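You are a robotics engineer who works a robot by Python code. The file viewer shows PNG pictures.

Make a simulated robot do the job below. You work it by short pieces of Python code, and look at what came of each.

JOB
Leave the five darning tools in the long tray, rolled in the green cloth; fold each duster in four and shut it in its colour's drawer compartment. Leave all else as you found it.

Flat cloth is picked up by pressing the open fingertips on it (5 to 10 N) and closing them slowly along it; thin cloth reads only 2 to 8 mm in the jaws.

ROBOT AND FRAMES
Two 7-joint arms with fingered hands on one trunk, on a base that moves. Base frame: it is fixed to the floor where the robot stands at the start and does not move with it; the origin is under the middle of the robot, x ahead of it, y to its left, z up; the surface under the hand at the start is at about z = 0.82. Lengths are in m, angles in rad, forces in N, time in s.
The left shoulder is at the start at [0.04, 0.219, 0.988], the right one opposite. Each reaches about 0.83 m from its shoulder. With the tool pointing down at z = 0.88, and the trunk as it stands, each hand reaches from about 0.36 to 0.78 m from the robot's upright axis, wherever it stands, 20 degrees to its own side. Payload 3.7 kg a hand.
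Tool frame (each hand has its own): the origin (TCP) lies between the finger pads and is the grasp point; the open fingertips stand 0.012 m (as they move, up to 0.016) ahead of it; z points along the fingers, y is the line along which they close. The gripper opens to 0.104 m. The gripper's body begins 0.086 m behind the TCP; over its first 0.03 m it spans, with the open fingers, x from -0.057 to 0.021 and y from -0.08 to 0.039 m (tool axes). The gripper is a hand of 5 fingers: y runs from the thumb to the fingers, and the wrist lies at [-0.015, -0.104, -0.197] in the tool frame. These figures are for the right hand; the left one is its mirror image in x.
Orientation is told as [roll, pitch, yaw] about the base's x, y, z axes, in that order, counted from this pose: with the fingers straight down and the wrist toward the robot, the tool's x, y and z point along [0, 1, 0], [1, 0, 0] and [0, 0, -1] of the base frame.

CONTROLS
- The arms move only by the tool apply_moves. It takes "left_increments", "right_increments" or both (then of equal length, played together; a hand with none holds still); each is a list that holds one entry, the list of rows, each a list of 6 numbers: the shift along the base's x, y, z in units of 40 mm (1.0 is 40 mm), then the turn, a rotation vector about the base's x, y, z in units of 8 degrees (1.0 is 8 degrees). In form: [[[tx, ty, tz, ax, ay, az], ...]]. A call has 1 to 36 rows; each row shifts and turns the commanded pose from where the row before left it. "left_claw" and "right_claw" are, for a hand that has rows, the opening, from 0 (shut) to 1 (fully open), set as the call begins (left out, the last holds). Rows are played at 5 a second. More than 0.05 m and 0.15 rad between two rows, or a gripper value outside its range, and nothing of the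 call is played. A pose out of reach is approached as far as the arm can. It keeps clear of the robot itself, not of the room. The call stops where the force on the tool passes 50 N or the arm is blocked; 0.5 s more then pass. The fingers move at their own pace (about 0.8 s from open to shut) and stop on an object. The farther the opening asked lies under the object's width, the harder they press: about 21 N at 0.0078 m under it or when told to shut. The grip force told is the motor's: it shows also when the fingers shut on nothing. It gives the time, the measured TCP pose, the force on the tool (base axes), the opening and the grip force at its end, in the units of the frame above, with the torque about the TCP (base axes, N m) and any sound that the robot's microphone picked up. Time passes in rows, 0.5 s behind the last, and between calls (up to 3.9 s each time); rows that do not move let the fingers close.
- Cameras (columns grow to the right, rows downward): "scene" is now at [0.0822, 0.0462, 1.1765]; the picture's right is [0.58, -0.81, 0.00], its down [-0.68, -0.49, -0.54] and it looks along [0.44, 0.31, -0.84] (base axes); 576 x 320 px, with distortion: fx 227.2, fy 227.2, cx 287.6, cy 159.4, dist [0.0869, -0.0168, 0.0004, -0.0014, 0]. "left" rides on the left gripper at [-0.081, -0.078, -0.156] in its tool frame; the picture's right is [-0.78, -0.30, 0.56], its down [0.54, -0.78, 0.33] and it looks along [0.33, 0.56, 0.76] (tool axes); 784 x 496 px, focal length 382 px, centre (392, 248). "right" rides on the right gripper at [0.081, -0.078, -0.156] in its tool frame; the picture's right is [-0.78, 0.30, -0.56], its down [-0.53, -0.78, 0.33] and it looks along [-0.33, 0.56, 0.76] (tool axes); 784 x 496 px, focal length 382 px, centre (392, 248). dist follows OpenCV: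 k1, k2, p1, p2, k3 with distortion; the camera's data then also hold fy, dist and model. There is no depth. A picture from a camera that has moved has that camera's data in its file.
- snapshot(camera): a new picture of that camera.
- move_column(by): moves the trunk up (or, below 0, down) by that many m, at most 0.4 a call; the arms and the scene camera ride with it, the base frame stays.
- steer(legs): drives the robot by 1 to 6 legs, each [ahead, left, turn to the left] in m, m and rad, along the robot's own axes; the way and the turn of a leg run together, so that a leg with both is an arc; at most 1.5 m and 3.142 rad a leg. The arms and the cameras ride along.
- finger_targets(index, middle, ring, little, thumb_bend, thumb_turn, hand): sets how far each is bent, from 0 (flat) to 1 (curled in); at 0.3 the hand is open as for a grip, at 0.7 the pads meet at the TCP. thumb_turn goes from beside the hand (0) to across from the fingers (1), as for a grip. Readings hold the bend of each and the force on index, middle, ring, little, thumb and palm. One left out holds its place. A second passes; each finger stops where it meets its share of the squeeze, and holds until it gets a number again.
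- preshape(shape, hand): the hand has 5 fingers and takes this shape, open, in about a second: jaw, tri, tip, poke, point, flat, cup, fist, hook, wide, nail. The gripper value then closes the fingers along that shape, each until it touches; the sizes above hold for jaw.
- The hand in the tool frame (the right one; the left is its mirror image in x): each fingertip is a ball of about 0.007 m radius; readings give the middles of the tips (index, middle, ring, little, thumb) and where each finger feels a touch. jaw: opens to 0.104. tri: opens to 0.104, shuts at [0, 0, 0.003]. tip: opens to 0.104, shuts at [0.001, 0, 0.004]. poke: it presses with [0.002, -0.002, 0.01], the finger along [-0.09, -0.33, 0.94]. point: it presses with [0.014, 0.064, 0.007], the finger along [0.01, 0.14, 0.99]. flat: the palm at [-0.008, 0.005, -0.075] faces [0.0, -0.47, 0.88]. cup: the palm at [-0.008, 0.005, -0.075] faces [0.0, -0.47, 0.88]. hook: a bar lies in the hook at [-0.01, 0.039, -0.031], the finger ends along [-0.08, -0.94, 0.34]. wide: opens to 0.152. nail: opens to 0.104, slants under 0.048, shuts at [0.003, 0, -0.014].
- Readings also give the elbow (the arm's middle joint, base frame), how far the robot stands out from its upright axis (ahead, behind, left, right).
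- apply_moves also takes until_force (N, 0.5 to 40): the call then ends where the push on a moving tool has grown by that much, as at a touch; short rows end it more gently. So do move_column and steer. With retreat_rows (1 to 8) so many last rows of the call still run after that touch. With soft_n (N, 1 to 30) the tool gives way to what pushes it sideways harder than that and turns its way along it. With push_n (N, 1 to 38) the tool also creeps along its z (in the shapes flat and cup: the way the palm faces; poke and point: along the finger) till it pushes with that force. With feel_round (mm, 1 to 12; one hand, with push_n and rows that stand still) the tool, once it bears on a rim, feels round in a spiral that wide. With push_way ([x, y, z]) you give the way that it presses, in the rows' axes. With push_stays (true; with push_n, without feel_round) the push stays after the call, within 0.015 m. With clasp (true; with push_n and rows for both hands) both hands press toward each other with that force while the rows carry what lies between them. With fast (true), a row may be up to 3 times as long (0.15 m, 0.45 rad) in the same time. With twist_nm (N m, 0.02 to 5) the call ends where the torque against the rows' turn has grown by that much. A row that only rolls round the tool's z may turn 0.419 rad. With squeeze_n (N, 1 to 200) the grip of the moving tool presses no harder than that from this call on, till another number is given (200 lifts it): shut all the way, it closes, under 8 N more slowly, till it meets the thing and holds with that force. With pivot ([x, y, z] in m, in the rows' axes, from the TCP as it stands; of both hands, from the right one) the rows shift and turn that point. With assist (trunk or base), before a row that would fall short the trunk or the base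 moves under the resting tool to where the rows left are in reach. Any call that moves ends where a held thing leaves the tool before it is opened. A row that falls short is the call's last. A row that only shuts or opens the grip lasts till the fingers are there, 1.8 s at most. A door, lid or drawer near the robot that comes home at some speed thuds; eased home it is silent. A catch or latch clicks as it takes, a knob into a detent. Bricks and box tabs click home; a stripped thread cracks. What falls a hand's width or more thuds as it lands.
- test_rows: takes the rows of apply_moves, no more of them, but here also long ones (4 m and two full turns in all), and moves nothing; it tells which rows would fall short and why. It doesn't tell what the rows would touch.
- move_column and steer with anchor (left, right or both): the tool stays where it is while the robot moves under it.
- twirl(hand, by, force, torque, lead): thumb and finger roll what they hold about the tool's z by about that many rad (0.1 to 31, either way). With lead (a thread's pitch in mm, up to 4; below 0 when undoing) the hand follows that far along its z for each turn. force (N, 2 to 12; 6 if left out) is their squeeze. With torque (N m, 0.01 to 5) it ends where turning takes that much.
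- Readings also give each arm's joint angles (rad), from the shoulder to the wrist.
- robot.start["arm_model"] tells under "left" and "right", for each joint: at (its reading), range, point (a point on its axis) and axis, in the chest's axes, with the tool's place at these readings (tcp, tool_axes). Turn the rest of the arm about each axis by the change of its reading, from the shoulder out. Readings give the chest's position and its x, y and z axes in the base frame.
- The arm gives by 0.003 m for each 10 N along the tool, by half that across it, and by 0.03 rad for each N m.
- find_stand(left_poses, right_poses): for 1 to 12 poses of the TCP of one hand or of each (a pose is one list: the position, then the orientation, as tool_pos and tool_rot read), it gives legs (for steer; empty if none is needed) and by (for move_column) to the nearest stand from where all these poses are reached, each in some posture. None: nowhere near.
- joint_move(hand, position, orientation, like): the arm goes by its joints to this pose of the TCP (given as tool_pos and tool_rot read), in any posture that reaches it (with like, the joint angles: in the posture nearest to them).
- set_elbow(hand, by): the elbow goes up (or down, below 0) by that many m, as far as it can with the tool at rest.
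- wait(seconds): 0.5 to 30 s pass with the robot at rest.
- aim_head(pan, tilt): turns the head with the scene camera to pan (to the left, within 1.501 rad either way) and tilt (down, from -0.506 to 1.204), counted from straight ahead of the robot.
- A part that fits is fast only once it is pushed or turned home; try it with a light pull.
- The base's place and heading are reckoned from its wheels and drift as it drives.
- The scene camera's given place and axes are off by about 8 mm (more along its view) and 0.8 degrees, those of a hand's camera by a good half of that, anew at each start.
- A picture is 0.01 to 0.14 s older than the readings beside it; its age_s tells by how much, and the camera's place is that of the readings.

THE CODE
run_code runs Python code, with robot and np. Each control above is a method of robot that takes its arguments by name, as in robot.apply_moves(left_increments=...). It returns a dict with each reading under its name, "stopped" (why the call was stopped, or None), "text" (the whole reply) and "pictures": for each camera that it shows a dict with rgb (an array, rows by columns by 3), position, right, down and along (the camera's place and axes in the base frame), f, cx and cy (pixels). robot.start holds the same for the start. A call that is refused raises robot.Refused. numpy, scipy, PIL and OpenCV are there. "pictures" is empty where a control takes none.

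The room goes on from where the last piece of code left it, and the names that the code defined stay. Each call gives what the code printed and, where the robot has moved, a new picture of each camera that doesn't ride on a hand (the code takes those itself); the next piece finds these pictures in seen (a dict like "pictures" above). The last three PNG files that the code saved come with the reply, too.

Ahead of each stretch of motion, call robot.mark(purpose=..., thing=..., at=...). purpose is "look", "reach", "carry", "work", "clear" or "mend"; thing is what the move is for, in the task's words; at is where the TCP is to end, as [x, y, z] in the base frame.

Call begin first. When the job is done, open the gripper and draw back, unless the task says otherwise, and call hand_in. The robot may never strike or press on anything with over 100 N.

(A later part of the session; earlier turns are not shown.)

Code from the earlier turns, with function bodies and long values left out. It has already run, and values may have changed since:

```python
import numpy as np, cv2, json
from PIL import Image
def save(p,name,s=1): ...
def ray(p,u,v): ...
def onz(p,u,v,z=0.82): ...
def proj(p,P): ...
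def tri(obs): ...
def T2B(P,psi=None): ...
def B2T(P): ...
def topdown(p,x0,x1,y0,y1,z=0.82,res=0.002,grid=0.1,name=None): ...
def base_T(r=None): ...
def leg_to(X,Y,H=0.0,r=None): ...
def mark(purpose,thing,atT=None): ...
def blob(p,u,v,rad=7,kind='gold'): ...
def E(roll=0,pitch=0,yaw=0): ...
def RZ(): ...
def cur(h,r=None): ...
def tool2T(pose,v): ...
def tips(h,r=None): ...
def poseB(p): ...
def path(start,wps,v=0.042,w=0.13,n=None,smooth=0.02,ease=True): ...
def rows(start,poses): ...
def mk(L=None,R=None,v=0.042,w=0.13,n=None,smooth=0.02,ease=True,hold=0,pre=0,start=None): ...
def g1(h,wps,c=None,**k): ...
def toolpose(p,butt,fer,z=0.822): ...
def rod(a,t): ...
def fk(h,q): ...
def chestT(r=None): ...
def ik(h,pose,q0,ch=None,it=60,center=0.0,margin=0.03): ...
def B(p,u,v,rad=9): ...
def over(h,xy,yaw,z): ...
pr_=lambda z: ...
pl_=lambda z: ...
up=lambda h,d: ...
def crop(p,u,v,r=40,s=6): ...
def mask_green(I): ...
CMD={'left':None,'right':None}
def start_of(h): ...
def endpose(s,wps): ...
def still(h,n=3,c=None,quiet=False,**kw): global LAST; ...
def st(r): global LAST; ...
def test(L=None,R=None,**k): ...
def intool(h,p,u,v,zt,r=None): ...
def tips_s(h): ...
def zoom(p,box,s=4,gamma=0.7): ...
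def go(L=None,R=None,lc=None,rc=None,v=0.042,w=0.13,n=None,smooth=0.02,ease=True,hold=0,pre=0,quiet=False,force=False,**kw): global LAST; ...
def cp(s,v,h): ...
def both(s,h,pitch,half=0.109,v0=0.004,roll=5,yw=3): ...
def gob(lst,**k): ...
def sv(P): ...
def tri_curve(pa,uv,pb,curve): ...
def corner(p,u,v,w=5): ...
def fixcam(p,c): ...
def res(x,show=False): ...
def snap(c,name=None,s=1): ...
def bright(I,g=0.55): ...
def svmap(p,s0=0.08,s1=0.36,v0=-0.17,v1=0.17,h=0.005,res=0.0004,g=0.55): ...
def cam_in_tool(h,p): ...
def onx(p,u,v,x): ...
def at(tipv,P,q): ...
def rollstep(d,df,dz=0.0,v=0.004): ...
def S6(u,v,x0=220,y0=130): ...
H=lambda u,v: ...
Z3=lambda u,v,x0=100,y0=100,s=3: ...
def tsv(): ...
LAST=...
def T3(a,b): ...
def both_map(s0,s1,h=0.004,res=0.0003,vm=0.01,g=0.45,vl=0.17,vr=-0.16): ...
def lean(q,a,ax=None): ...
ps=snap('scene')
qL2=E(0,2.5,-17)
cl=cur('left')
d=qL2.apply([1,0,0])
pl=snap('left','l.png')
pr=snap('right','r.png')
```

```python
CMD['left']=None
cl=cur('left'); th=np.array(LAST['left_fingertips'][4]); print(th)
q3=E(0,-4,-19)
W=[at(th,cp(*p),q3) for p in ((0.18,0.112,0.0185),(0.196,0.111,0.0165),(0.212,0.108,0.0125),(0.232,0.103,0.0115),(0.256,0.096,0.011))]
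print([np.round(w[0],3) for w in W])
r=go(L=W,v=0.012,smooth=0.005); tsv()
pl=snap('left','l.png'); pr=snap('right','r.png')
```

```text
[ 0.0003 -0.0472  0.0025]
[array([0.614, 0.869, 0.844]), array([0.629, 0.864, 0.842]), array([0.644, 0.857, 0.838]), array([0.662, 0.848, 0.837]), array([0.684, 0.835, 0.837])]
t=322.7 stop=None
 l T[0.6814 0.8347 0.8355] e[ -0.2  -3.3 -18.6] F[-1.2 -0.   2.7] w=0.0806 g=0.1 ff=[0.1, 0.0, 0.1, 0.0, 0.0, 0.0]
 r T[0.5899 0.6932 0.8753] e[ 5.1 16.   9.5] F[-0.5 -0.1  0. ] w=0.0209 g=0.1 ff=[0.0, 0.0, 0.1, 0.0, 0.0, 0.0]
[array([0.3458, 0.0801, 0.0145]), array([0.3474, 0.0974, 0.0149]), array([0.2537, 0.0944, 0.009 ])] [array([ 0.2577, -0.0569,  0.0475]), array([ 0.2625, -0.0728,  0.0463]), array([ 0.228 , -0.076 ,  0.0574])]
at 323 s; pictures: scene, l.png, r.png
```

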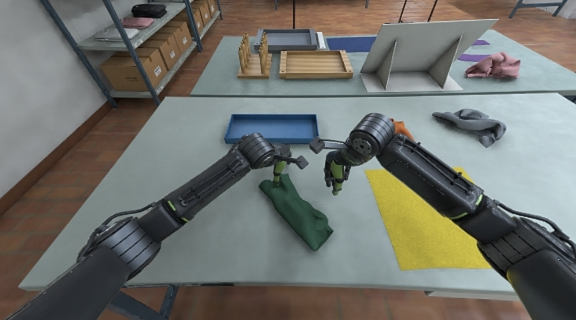

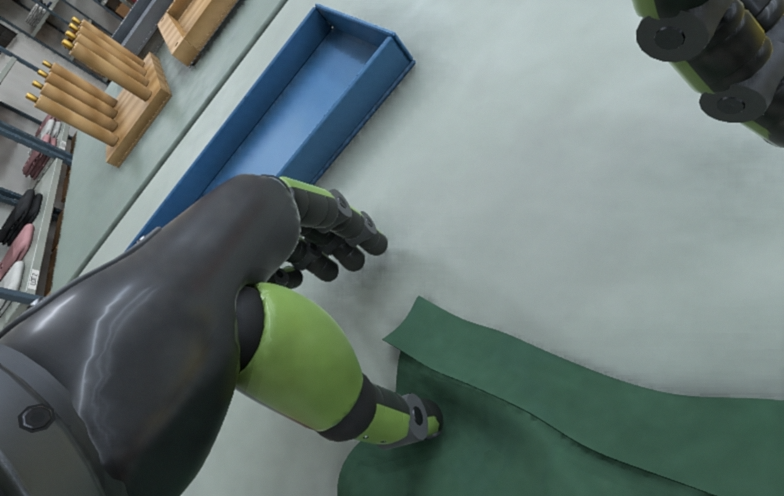

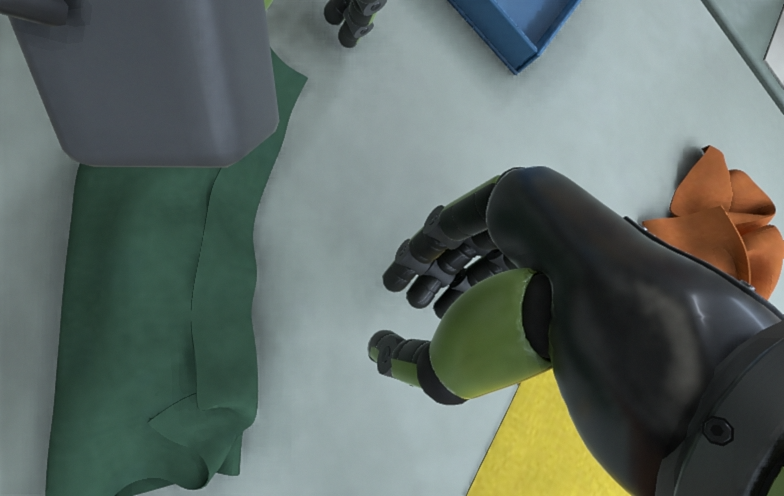

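```python
CMD['left']=None; CMD['right']=None
cl=cur('left'); cr=cur('right')
topdown(snap('scene'),0.38,0.80,0.55,1.0,z=0.835,res=0.0006,grid=0.05,name='a.png')
print(cl[0],cr[0])
```

```text
[0.6814 0.8347 0.8355] [0.5899 0.6932 0.8753]
at 323 s; pictures: a.png
```

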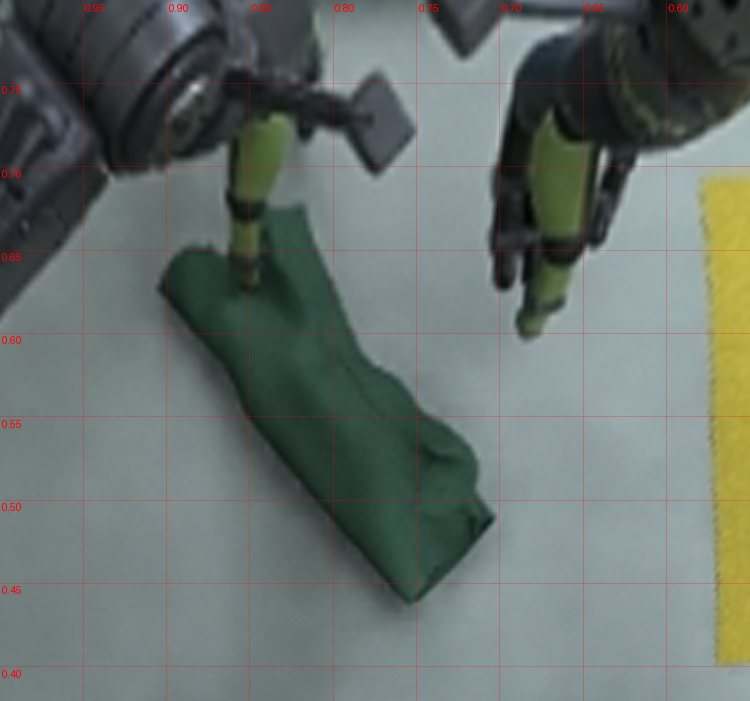

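```python
mark('reach','green cloth',[0.568,0.805,0.89])
r=go(L=[(cl[0]+[0,0.003,0.035],cl[1]),(np.array([0.64,0.835,0.895]),E(0,-2,-32)),(np.array([0.572,0.81,0.895]),E(0,-1.3,-52))],R=[(cr[0]+[-0.005,-0.05,0.02],E(0,10,15)),(np.array([0.57,0.60,0.92]),E(0,0,25)),(np.array([0.56,0.58,0.93]),E(0,0,25))],lc=0.9,v=0.03,w=0.12)
pl=snap('left','l.png'); pr=snap('right','r.png')
```

```text
t=325.9 stop=None
 l T[0.5725 0.8103 0.8924] e[  0.1  -1.3 -52.1] F[-0.2 -0.   0.3] w=0.0948 g=0.0 ff=[0.0, 0.1, 0.1, 0.0, 0.1, 0.0]
 r T[0.5595 0.5792 0.9307] e[-0.2  0.2 24.6] F[-0.1 -0.6  0.2] w=0.0209 g=0.1 ff=[0.0, 0.1, 0.0, 0.0, 0.0, 0.0]
at 326 s; pictures: scene, l.png, r.png
```

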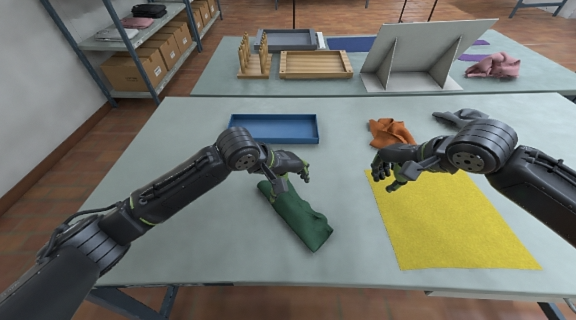

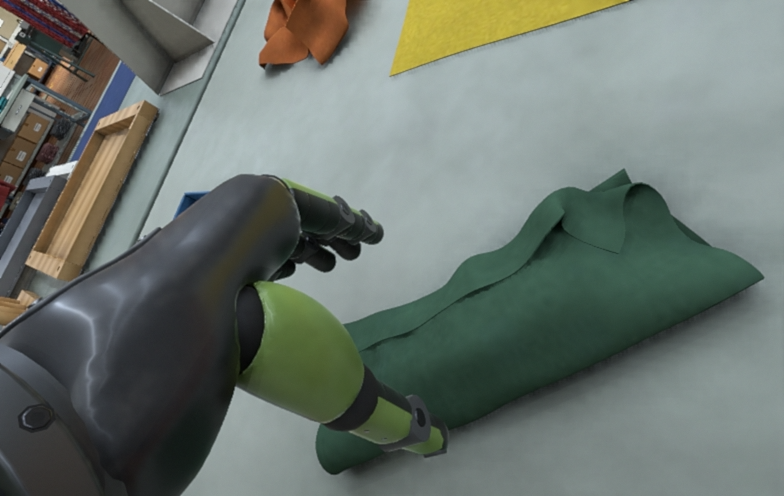

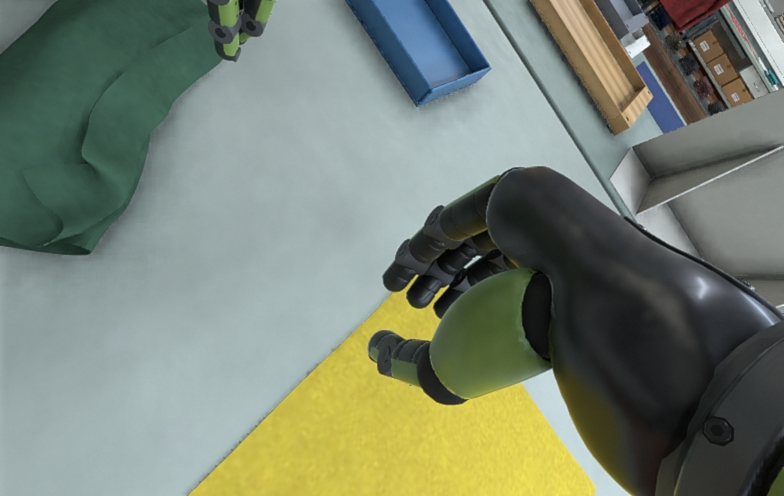

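```python
YA=-52.0; U=np.array([np.cos(np.radians(YA)),np.sin(np.radians(YA)),0]); V=np.array([-U[1],U[0],0]); C0=np.array([0.56,0.80,0.82])
a=svmap(pl,-0.07,0.09,-0.16,0.16,h=0.015,res=0.0003,g=0.45); b=svmap(pr,-0.07,0.09,-0.16,0.16,h=0.015,res=0.0003,g=0.45)
I=Image.new('RGB',(a.width,a.height*2)); I.paste(a,(0,0)); I.paste(b,(0,a.height)); I.save('a.png')
zoom(pl,(300,150,784,496),3,0.45).save('b.png'); zoom(pr,(0,0,280,280),4,0.45).save('c.png')
```

```text
at 326 s; pictures: a.png, b.png, c.png
```

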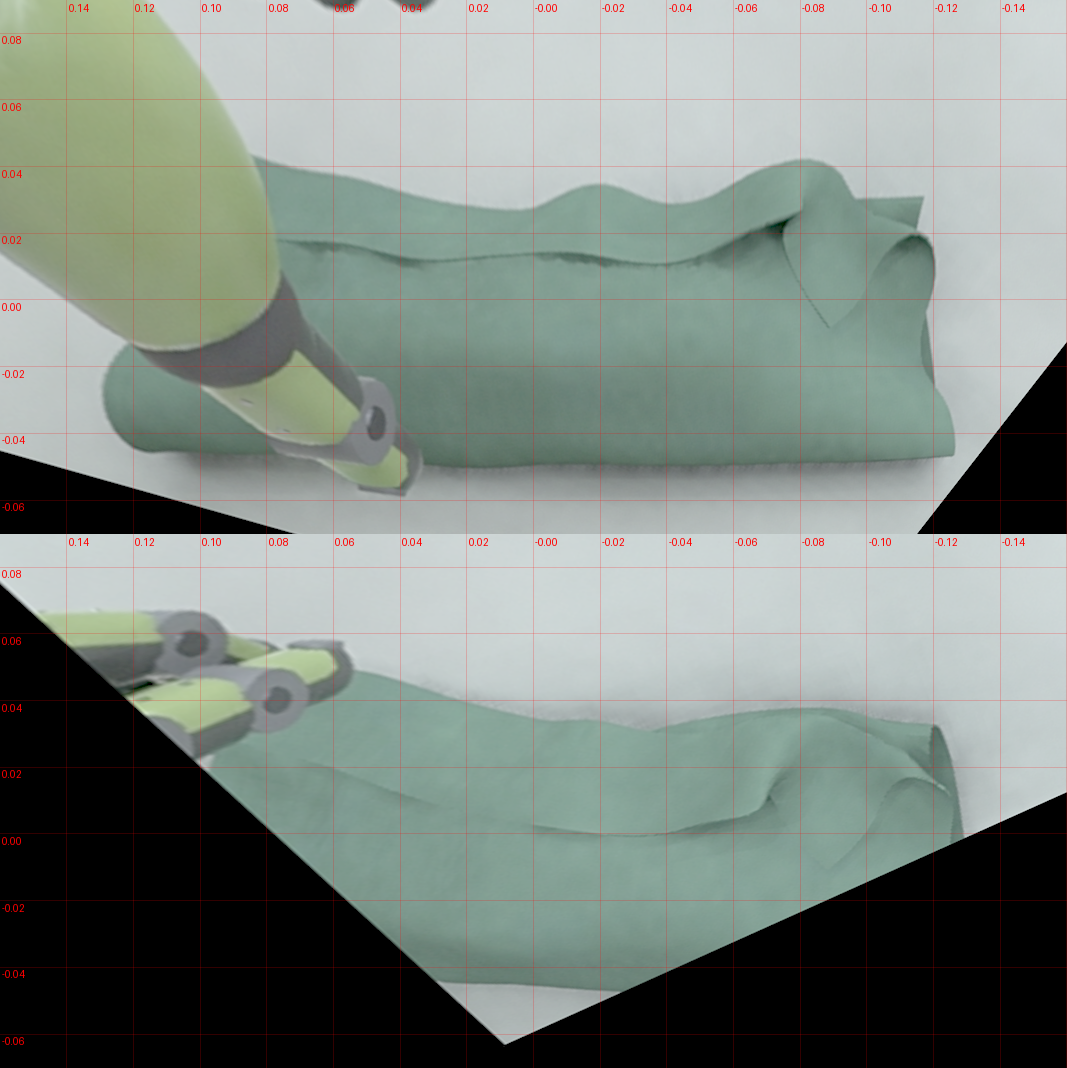

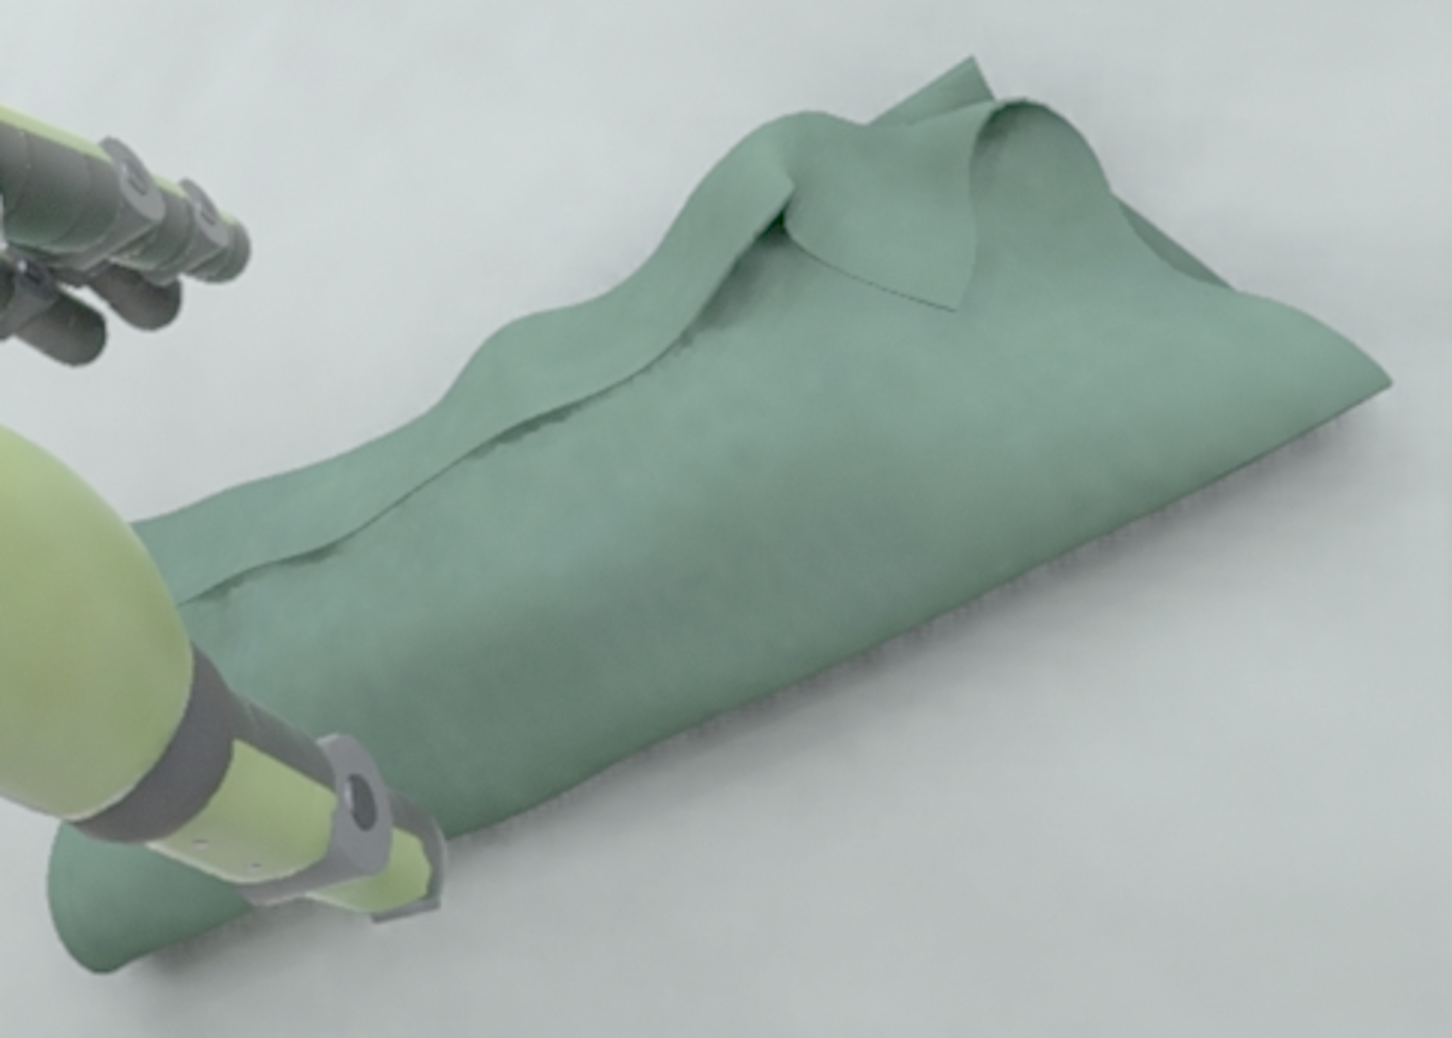

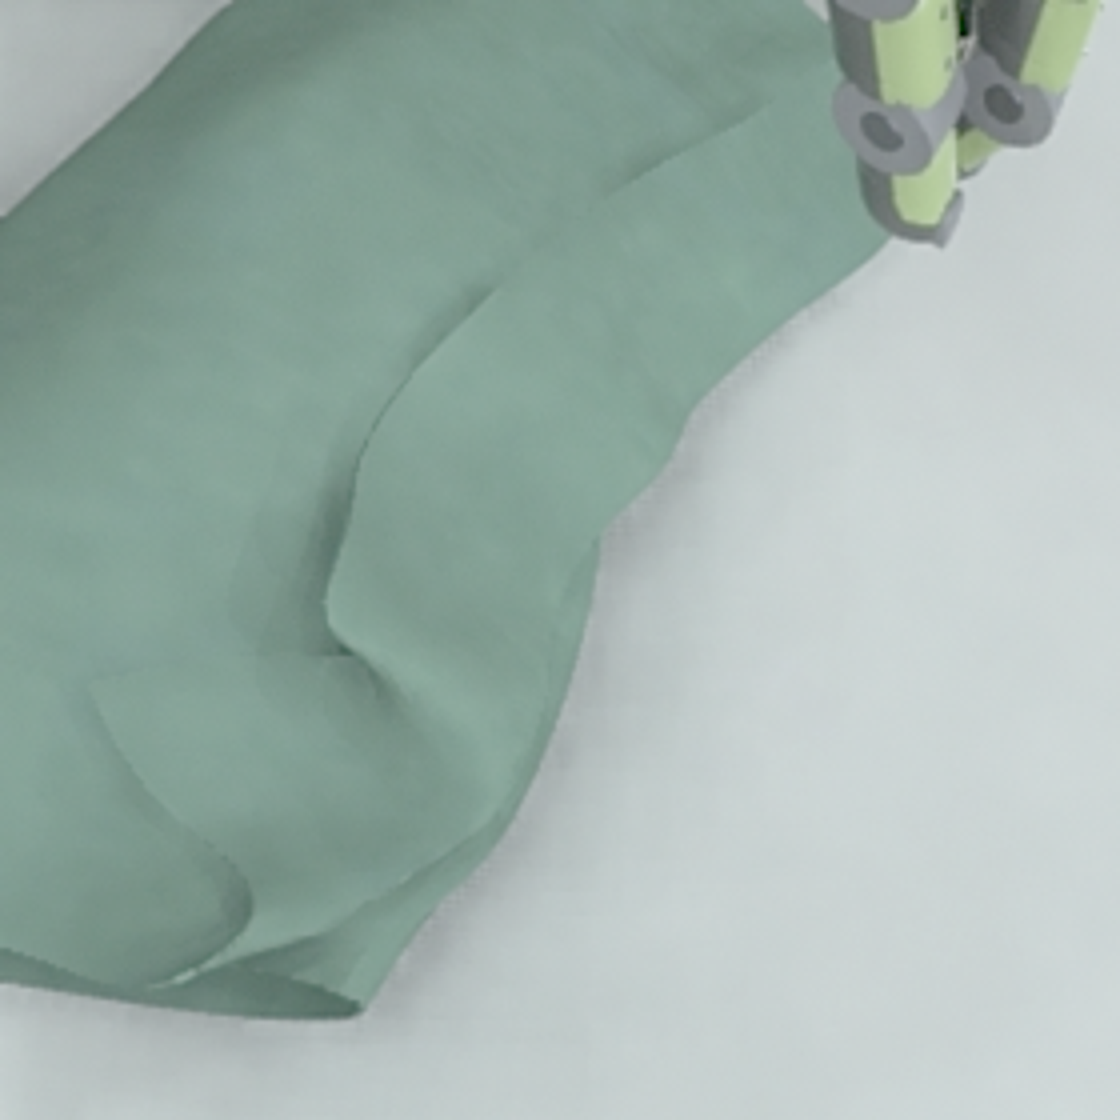

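```python
qL=E(0,-1.3,YA)
mark('reach','green cloth',cp(-0.005,-0.002,0.012))
r=go(L=[(cp(-0.005,0.0,0.045),qL),(cp(-0.005,-0.002,0.016),qL)],lc=1.0,v=0.018); tsv()
pl=snap('left','l.png'); pr=snap('right','r.png')
```

```text
t=327.5 stop=None
 l T[0.5565 0.8021 0.8334] e[  0.1  -1.1 -52.1] F[-0.2  0.1 -0.1] w=0.1008 g=0.0 ff=[0.1, 0.0, 0.1, 0.1, 0.0, 0.0]
 r T[0.5595 0.5795 0.9307] e[-0.1  0.2 24.6] F[-1.   0.3 -0.6] w=0.0209 g=0.0 ff=[0.0, 0.0, 0.1, 0.1, 0.0, 0.0]
[array([ 0.0543, -0.0082,  0.0125]), array([0.0553, 0.009 , 0.0102]), array([-0.0641, -0.0009,  0.0109])] [array([ 0.1723, -0.117 ,  0.1073]), array([ 0.1881, -0.1222,  0.1072]), array([ 0.1697, -0.1536,  0.1079])]
at 327 s; pictures: scene, l.png, r.png
```

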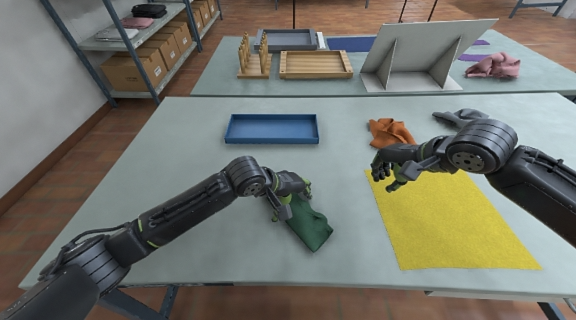

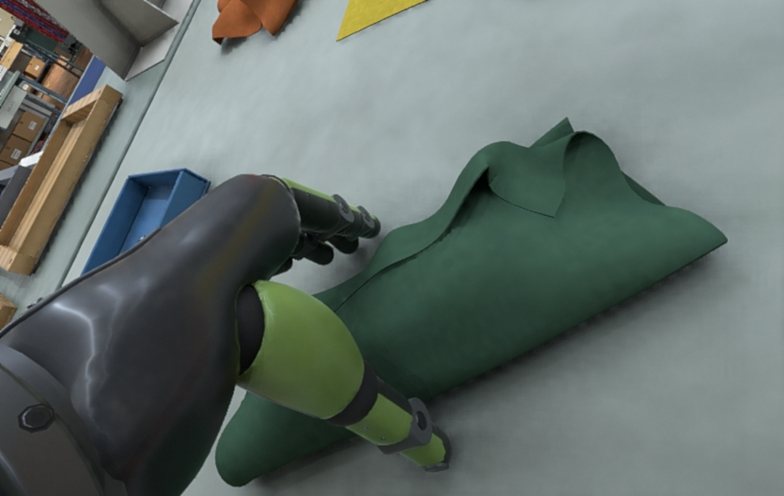

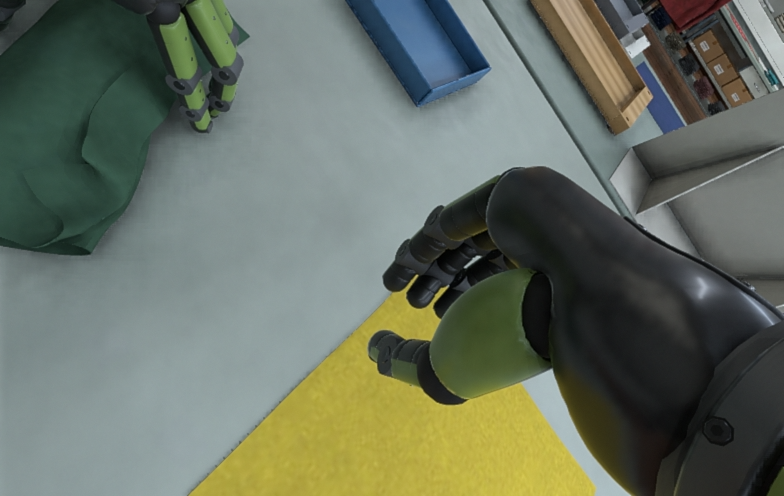

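```python
mark('work','green cloth',cp(-0.005,-0.002,0.012))
r=go(L=[(cp(-0.006,-0.002,0.0148),qL)],lc=0.36,n=1,hold=8,squeeze_n=7); tsv()
pl=snap('left','l.png'); pr=snap('right','r.png')
```

```text
t=329.4 stop=None
 l T[0.5552 0.8049 0.8339] e[  0.2  -1.3 -52.1] F[ 0.2 -0.2  0.8] w=0.0470 g=7.1 ff=[3.4, 1.3, 0.7, 0.0, 6.1, 0.1]
 r T[0.5595 0.5794 0.9307] e[-0.1  0.2 24.6] F[-0.3  0.  -0. ] w=0.0209 g=0.2 ff=[0.0, 0.0, 0.0, 0.0, 0.0, 0.0]
[array([ 0.0201, -0.0066,  0.0107]), array([0.0211, 0.0098, 0.0112]), array([-0.0433, -0.0021,  0.0103])] [array([ 0.1723, -0.1171,  0.1073]), array([ 0.1882, -0.1223,  0.1072]), array([ 0.1698, -0.1537,  0.1079])]
at 329 s; pictures: scene, l.png, r.png
```

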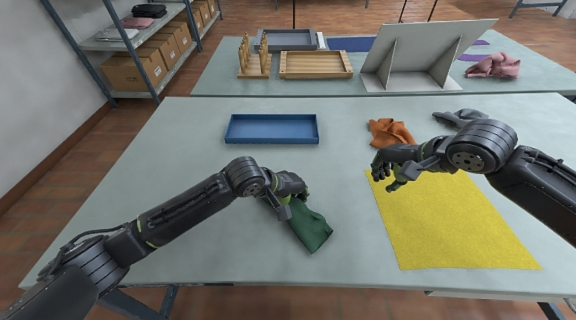

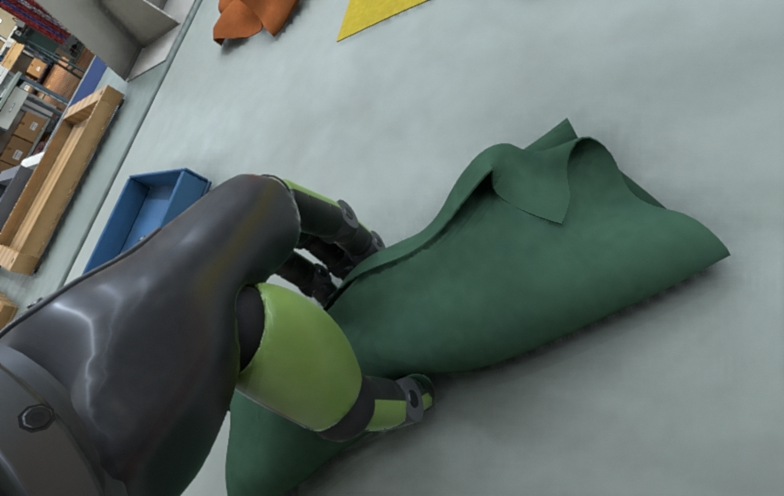

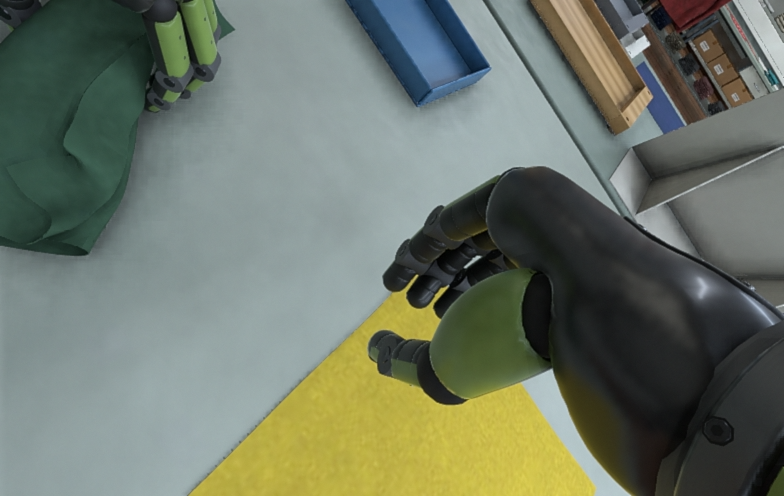

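```python
zoom(pl,(280,100,640,420),4,0.45).save('b.png'); zoom(pr,(0,0,280,280),4,0.45).save('c.png')
ps=snap('scene'); zoom(ps,(240,160,350,260),8,0.45).save('a.png')
print(T3((492,172),(66,150)),T3((566,223),(8,160)))
```

```text
(array([ 0.008 , -0.0804,  0.0418]), np.float64(0.0008)) (array([-0.0158, -0.0898,  0.0223]), np.float64(0.0017))
at 329 s; pictures: b.png, c.png, a.png
```

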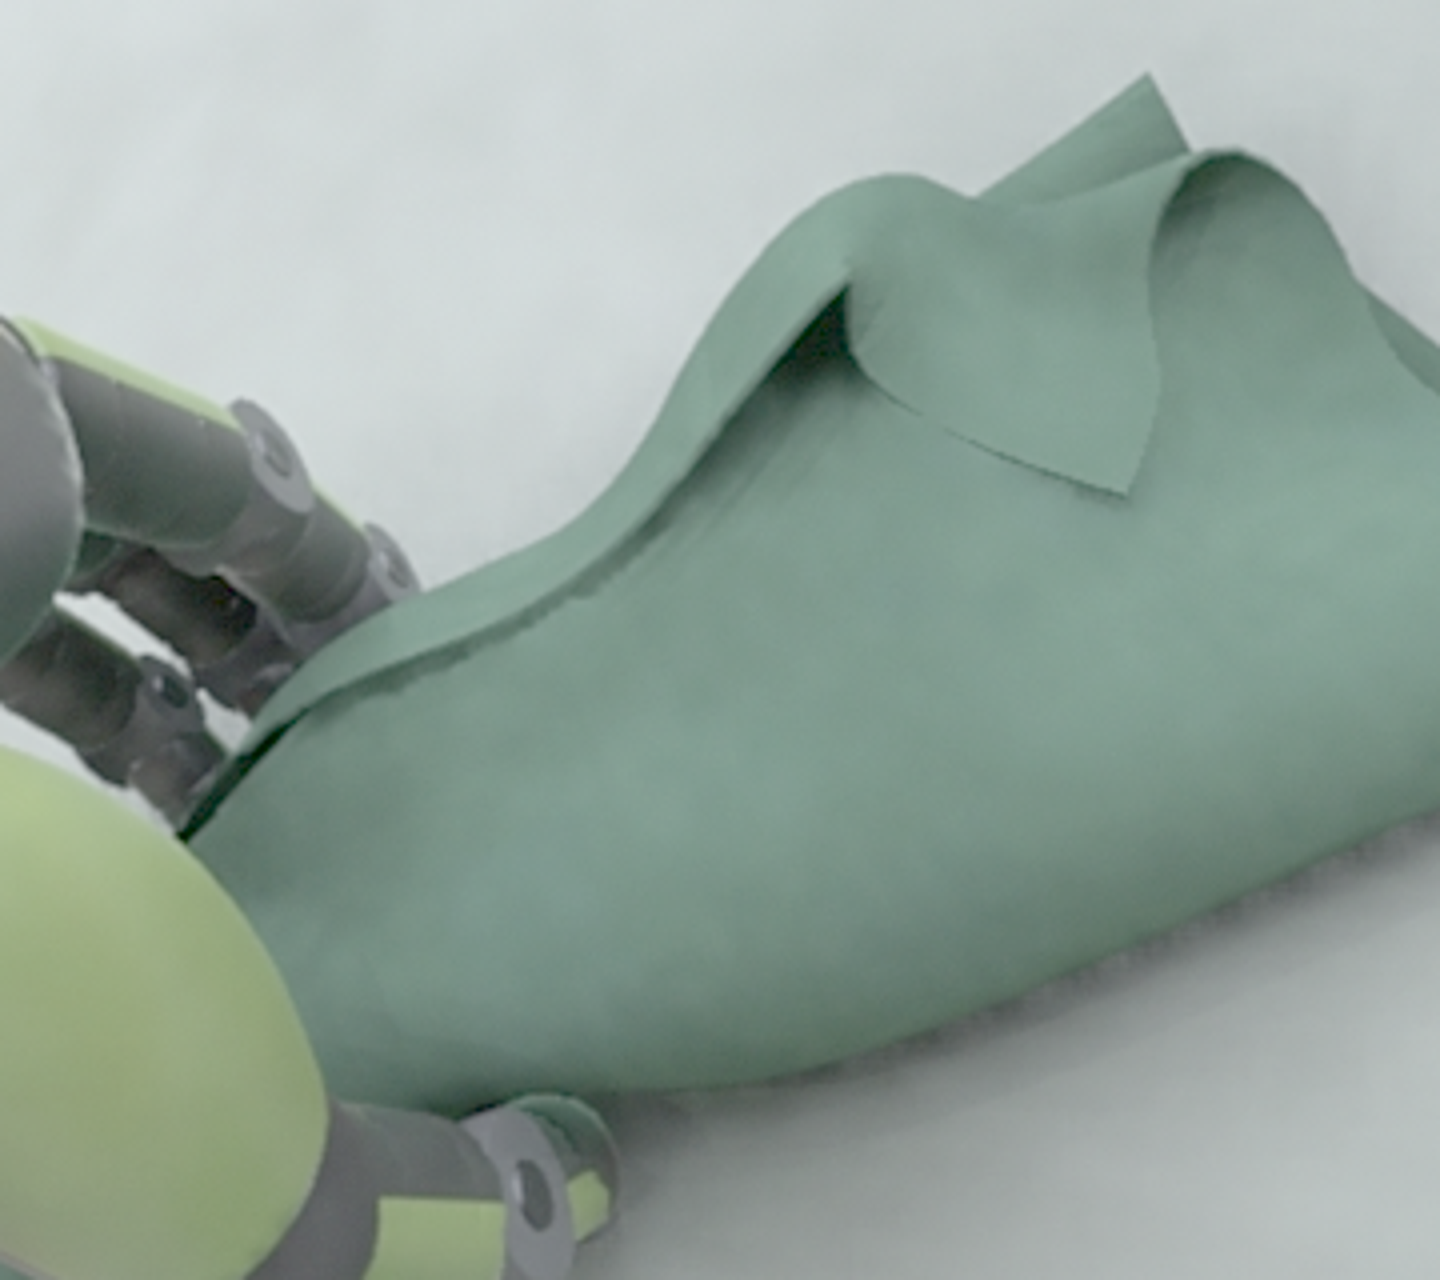

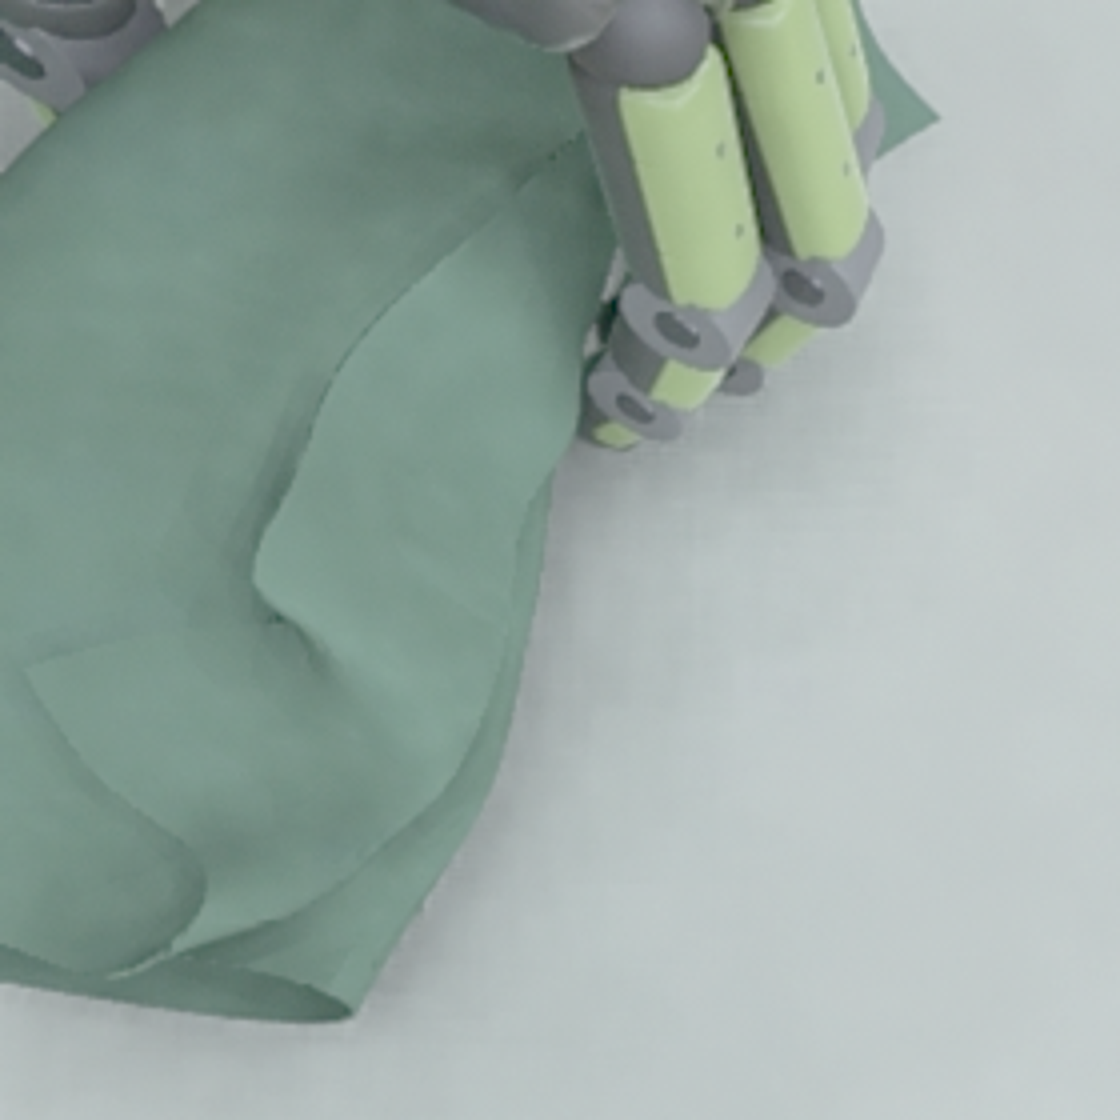

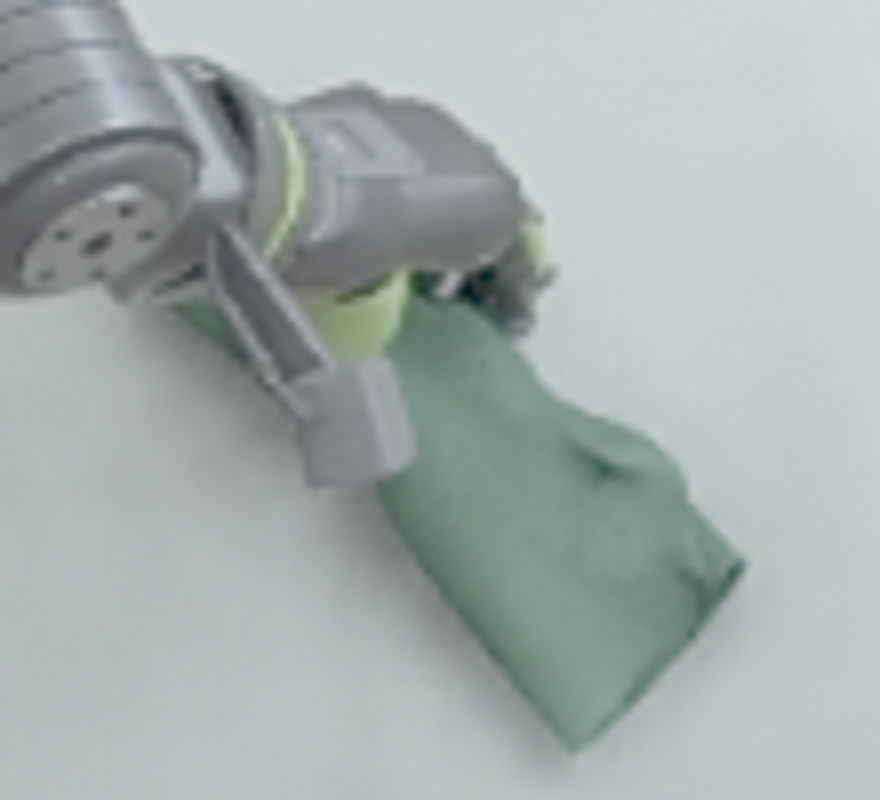

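```python
CMD['left']=None
cl=cur('left')
mark('mend','green cloth',[0.55,0.815,0.835])
r=go(L=[(cl[0]+[0,0,0.004],E(0,-1.3,-48)),(np.array([0.552,0.812,0.839]),E(0,-1.3,-12)),(np.array([0.55,0.815,0.8345]),E(0,-1.3,0))],v=0.02,w=0.09); tsv()
pl=snap('left','l.png'); pr=snap('right','r.png')
```

```text
t=332.5 stop=None
 l T[0.5503 0.8144 0.835 ] e[ 0.2 -1.4 -0.1] F[-0.9  0.5  3. ] w=0.0308 g=0.4 ff=[0.0, 0.0, 0.1, 0.0, 0.4, 0.0]
 r T[0.5595 0.5794 0.9306] e[-0.1  0.2 24.6] F[-0.3  0.3 -0.5] w=0.0209 g=0.0 ff=[0.0, 0.0, 0.0, 0.0, 0.0, 0.0]
[array([-0.0017,  0.0123,  0.0113]), array([-0.0148,  0.023 ,  0.0118]), array([-0.0345, -0.022 ,  0.0116])] [array([ 0.1723, -0.1171,  0.1072]), array([ 0.1882, -0.1223,  0.1071]), array([ 0.1698, -0.1537,  0.1078])]
at 333 s; pictures: scene, l.png, r.png
```

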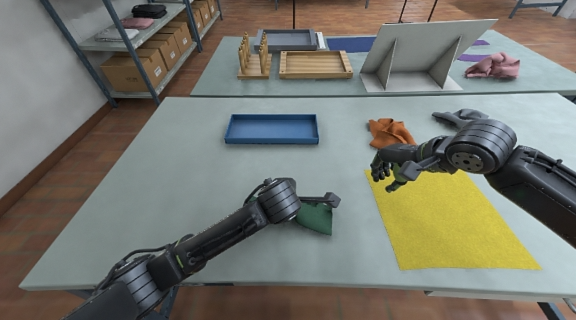

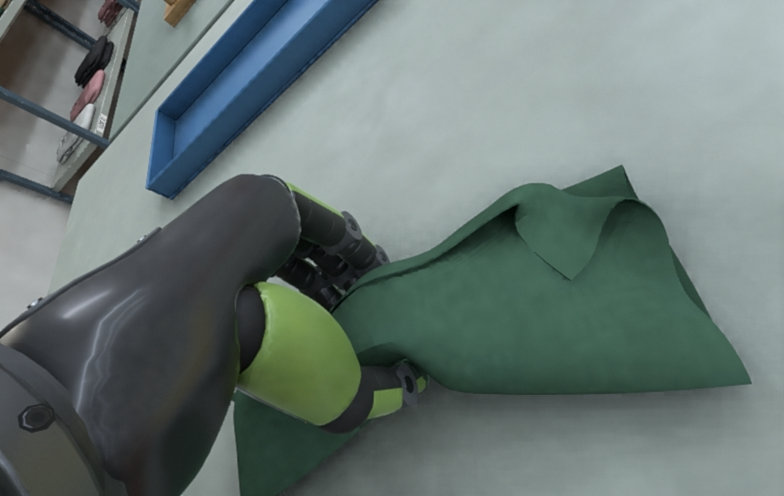

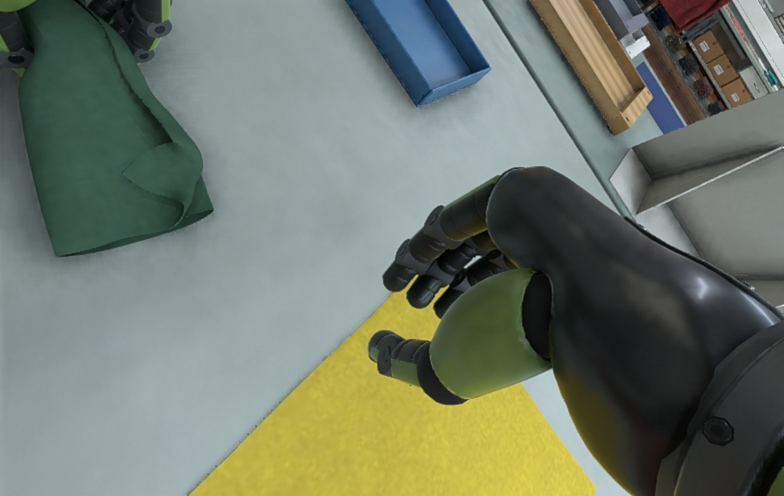

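```python
CMD['left']=None
cl=cur('left')
YA=-5.0; U=np.array([np.cos(np.radians(YA)),np.sin(np.radians(YA)),0]); V=np.array([-U[1],U[0],0]); C0=np.array([0.545,0.815,0.82])
mark('clear','green cloth',cp(0.01,0.09,0.085))
r=go(L=[(cl[0]+[0.004,0,0.004],cl[1])],lc=0.75,n=1,hold=2,quiet=True)
qL=E(0,-1.3,YA-25); qR=E(0,-1.3,YA+28)
r=go(L=[(cl[0]+[0.006,0.005,0.05],E(0,-1.3,-5)),(cp(0.01,0.06,0.085),E(0,-1.3,-20)),(cp(0.01,0.095,0.085),qL)],R=[(cp(0.01,-0.2,0.11),qR),(cp(0.005,-0.13,0.095),qR),(cp(0.0,-0.095,0.085),qR)],rc=0.35,v=0.03)
pl=snap('left','l.png'); pr=snap('right','r.png')
```

```text
t=336.7 stop=None
 l T[0.5626 0.9087 0.9033] e[ -0.2  -1.5 -30. ] F[-0.6  0.8  0.1] w=0.0778 g=0.1 ff=[0.0, 0.0, 0.0, 0.1, 0.0, 0.0]
 r T[0.5363 0.7208 0.9031] e[-0.1 -1.4 22.7] F[ 0.3 -0.1  0.5] w=0.0340 g=0.0 ff=[0.0, 0.1, 0.0, 0.0, 0.0, 0.0]
at 337 s; pictures: scene, l.png, r.png
```

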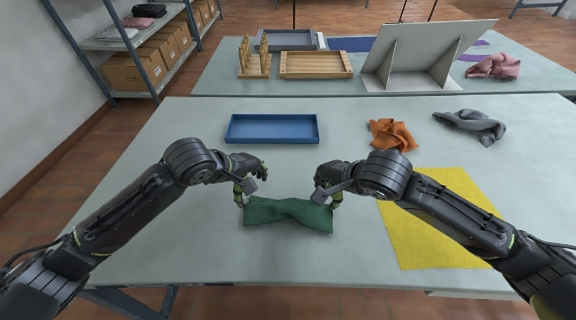

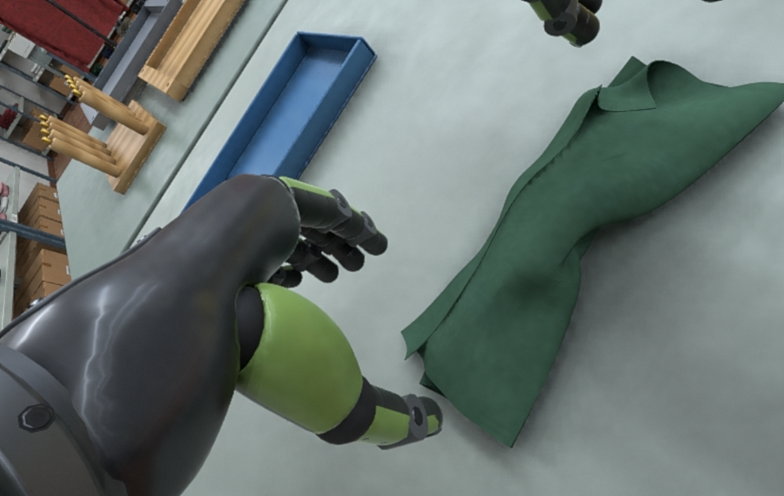

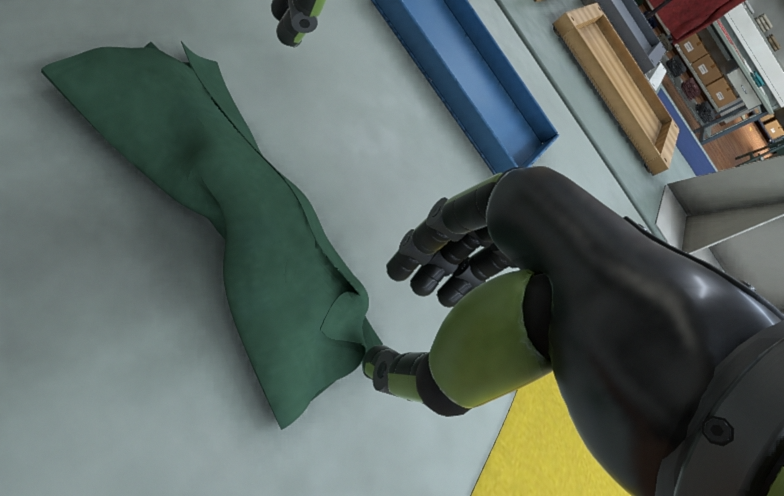

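```python
zoom(pl,(380,40,784,460),3,0.45).save('b.png'); zoom(pr,(30,20,420,440),3,0.45).save('c.png')
a=svmap(pl,-0.07,0.08,-0.16,0.16,h=0.02,res=0.0003,g=0.45); b=svmap(pr,-0.07,0.08,-0.16,0.16,h=0.02,res=0.0003,g=0.45)
I=Image.new('RGB',(a.width,a.height*2)); I.paste(a,(0,0)); I.paste(b,(0,a.height)); I.save('a.png')
for n,a,b in (('left hem corner',(406,360),(182,41)),('left nose',(401,333),(217,63)),('inner front corner L',(420,384),(151,42)),('rear L',(512,448),(41,70)),('rear R',(790,86),(282,430)),('corner tip R',(655,108),(321,329)),('pleat',(601,87),(363,312)),('inner front R',(633,56),(383,346))):
    print(n,T3(a,b))
```

```text
left hem corner (array([0.0281, 0.1238, 0.0132]), np.float64(0.0008))
left nose (array([ 0.0548,  0.1181, -0.0047]), np.float64(0.0005))
inner front corner L (array([0.0121, 0.1295, 0.0075]), np.float64(0.0004))
rear L (array([-0.0532,  0.1141,  0.0117]), np.float64(0.0005))
rear R (array([-0.0531, -0.1172,  0.0082]), np.float64(0.0012))
corner tip R (array([-0.0062, -0.085 ,  0.0171]), np.float64(0.0004))
pleat (array([ 0.0322, -0.0947,  0.0102]), np.float64(0.0013))
inner front R (array([ 0.0302, -0.1224,  0.0077]), np.float64(0.0002))
at 337 s; pictures: b.png, c.png, a.png
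```

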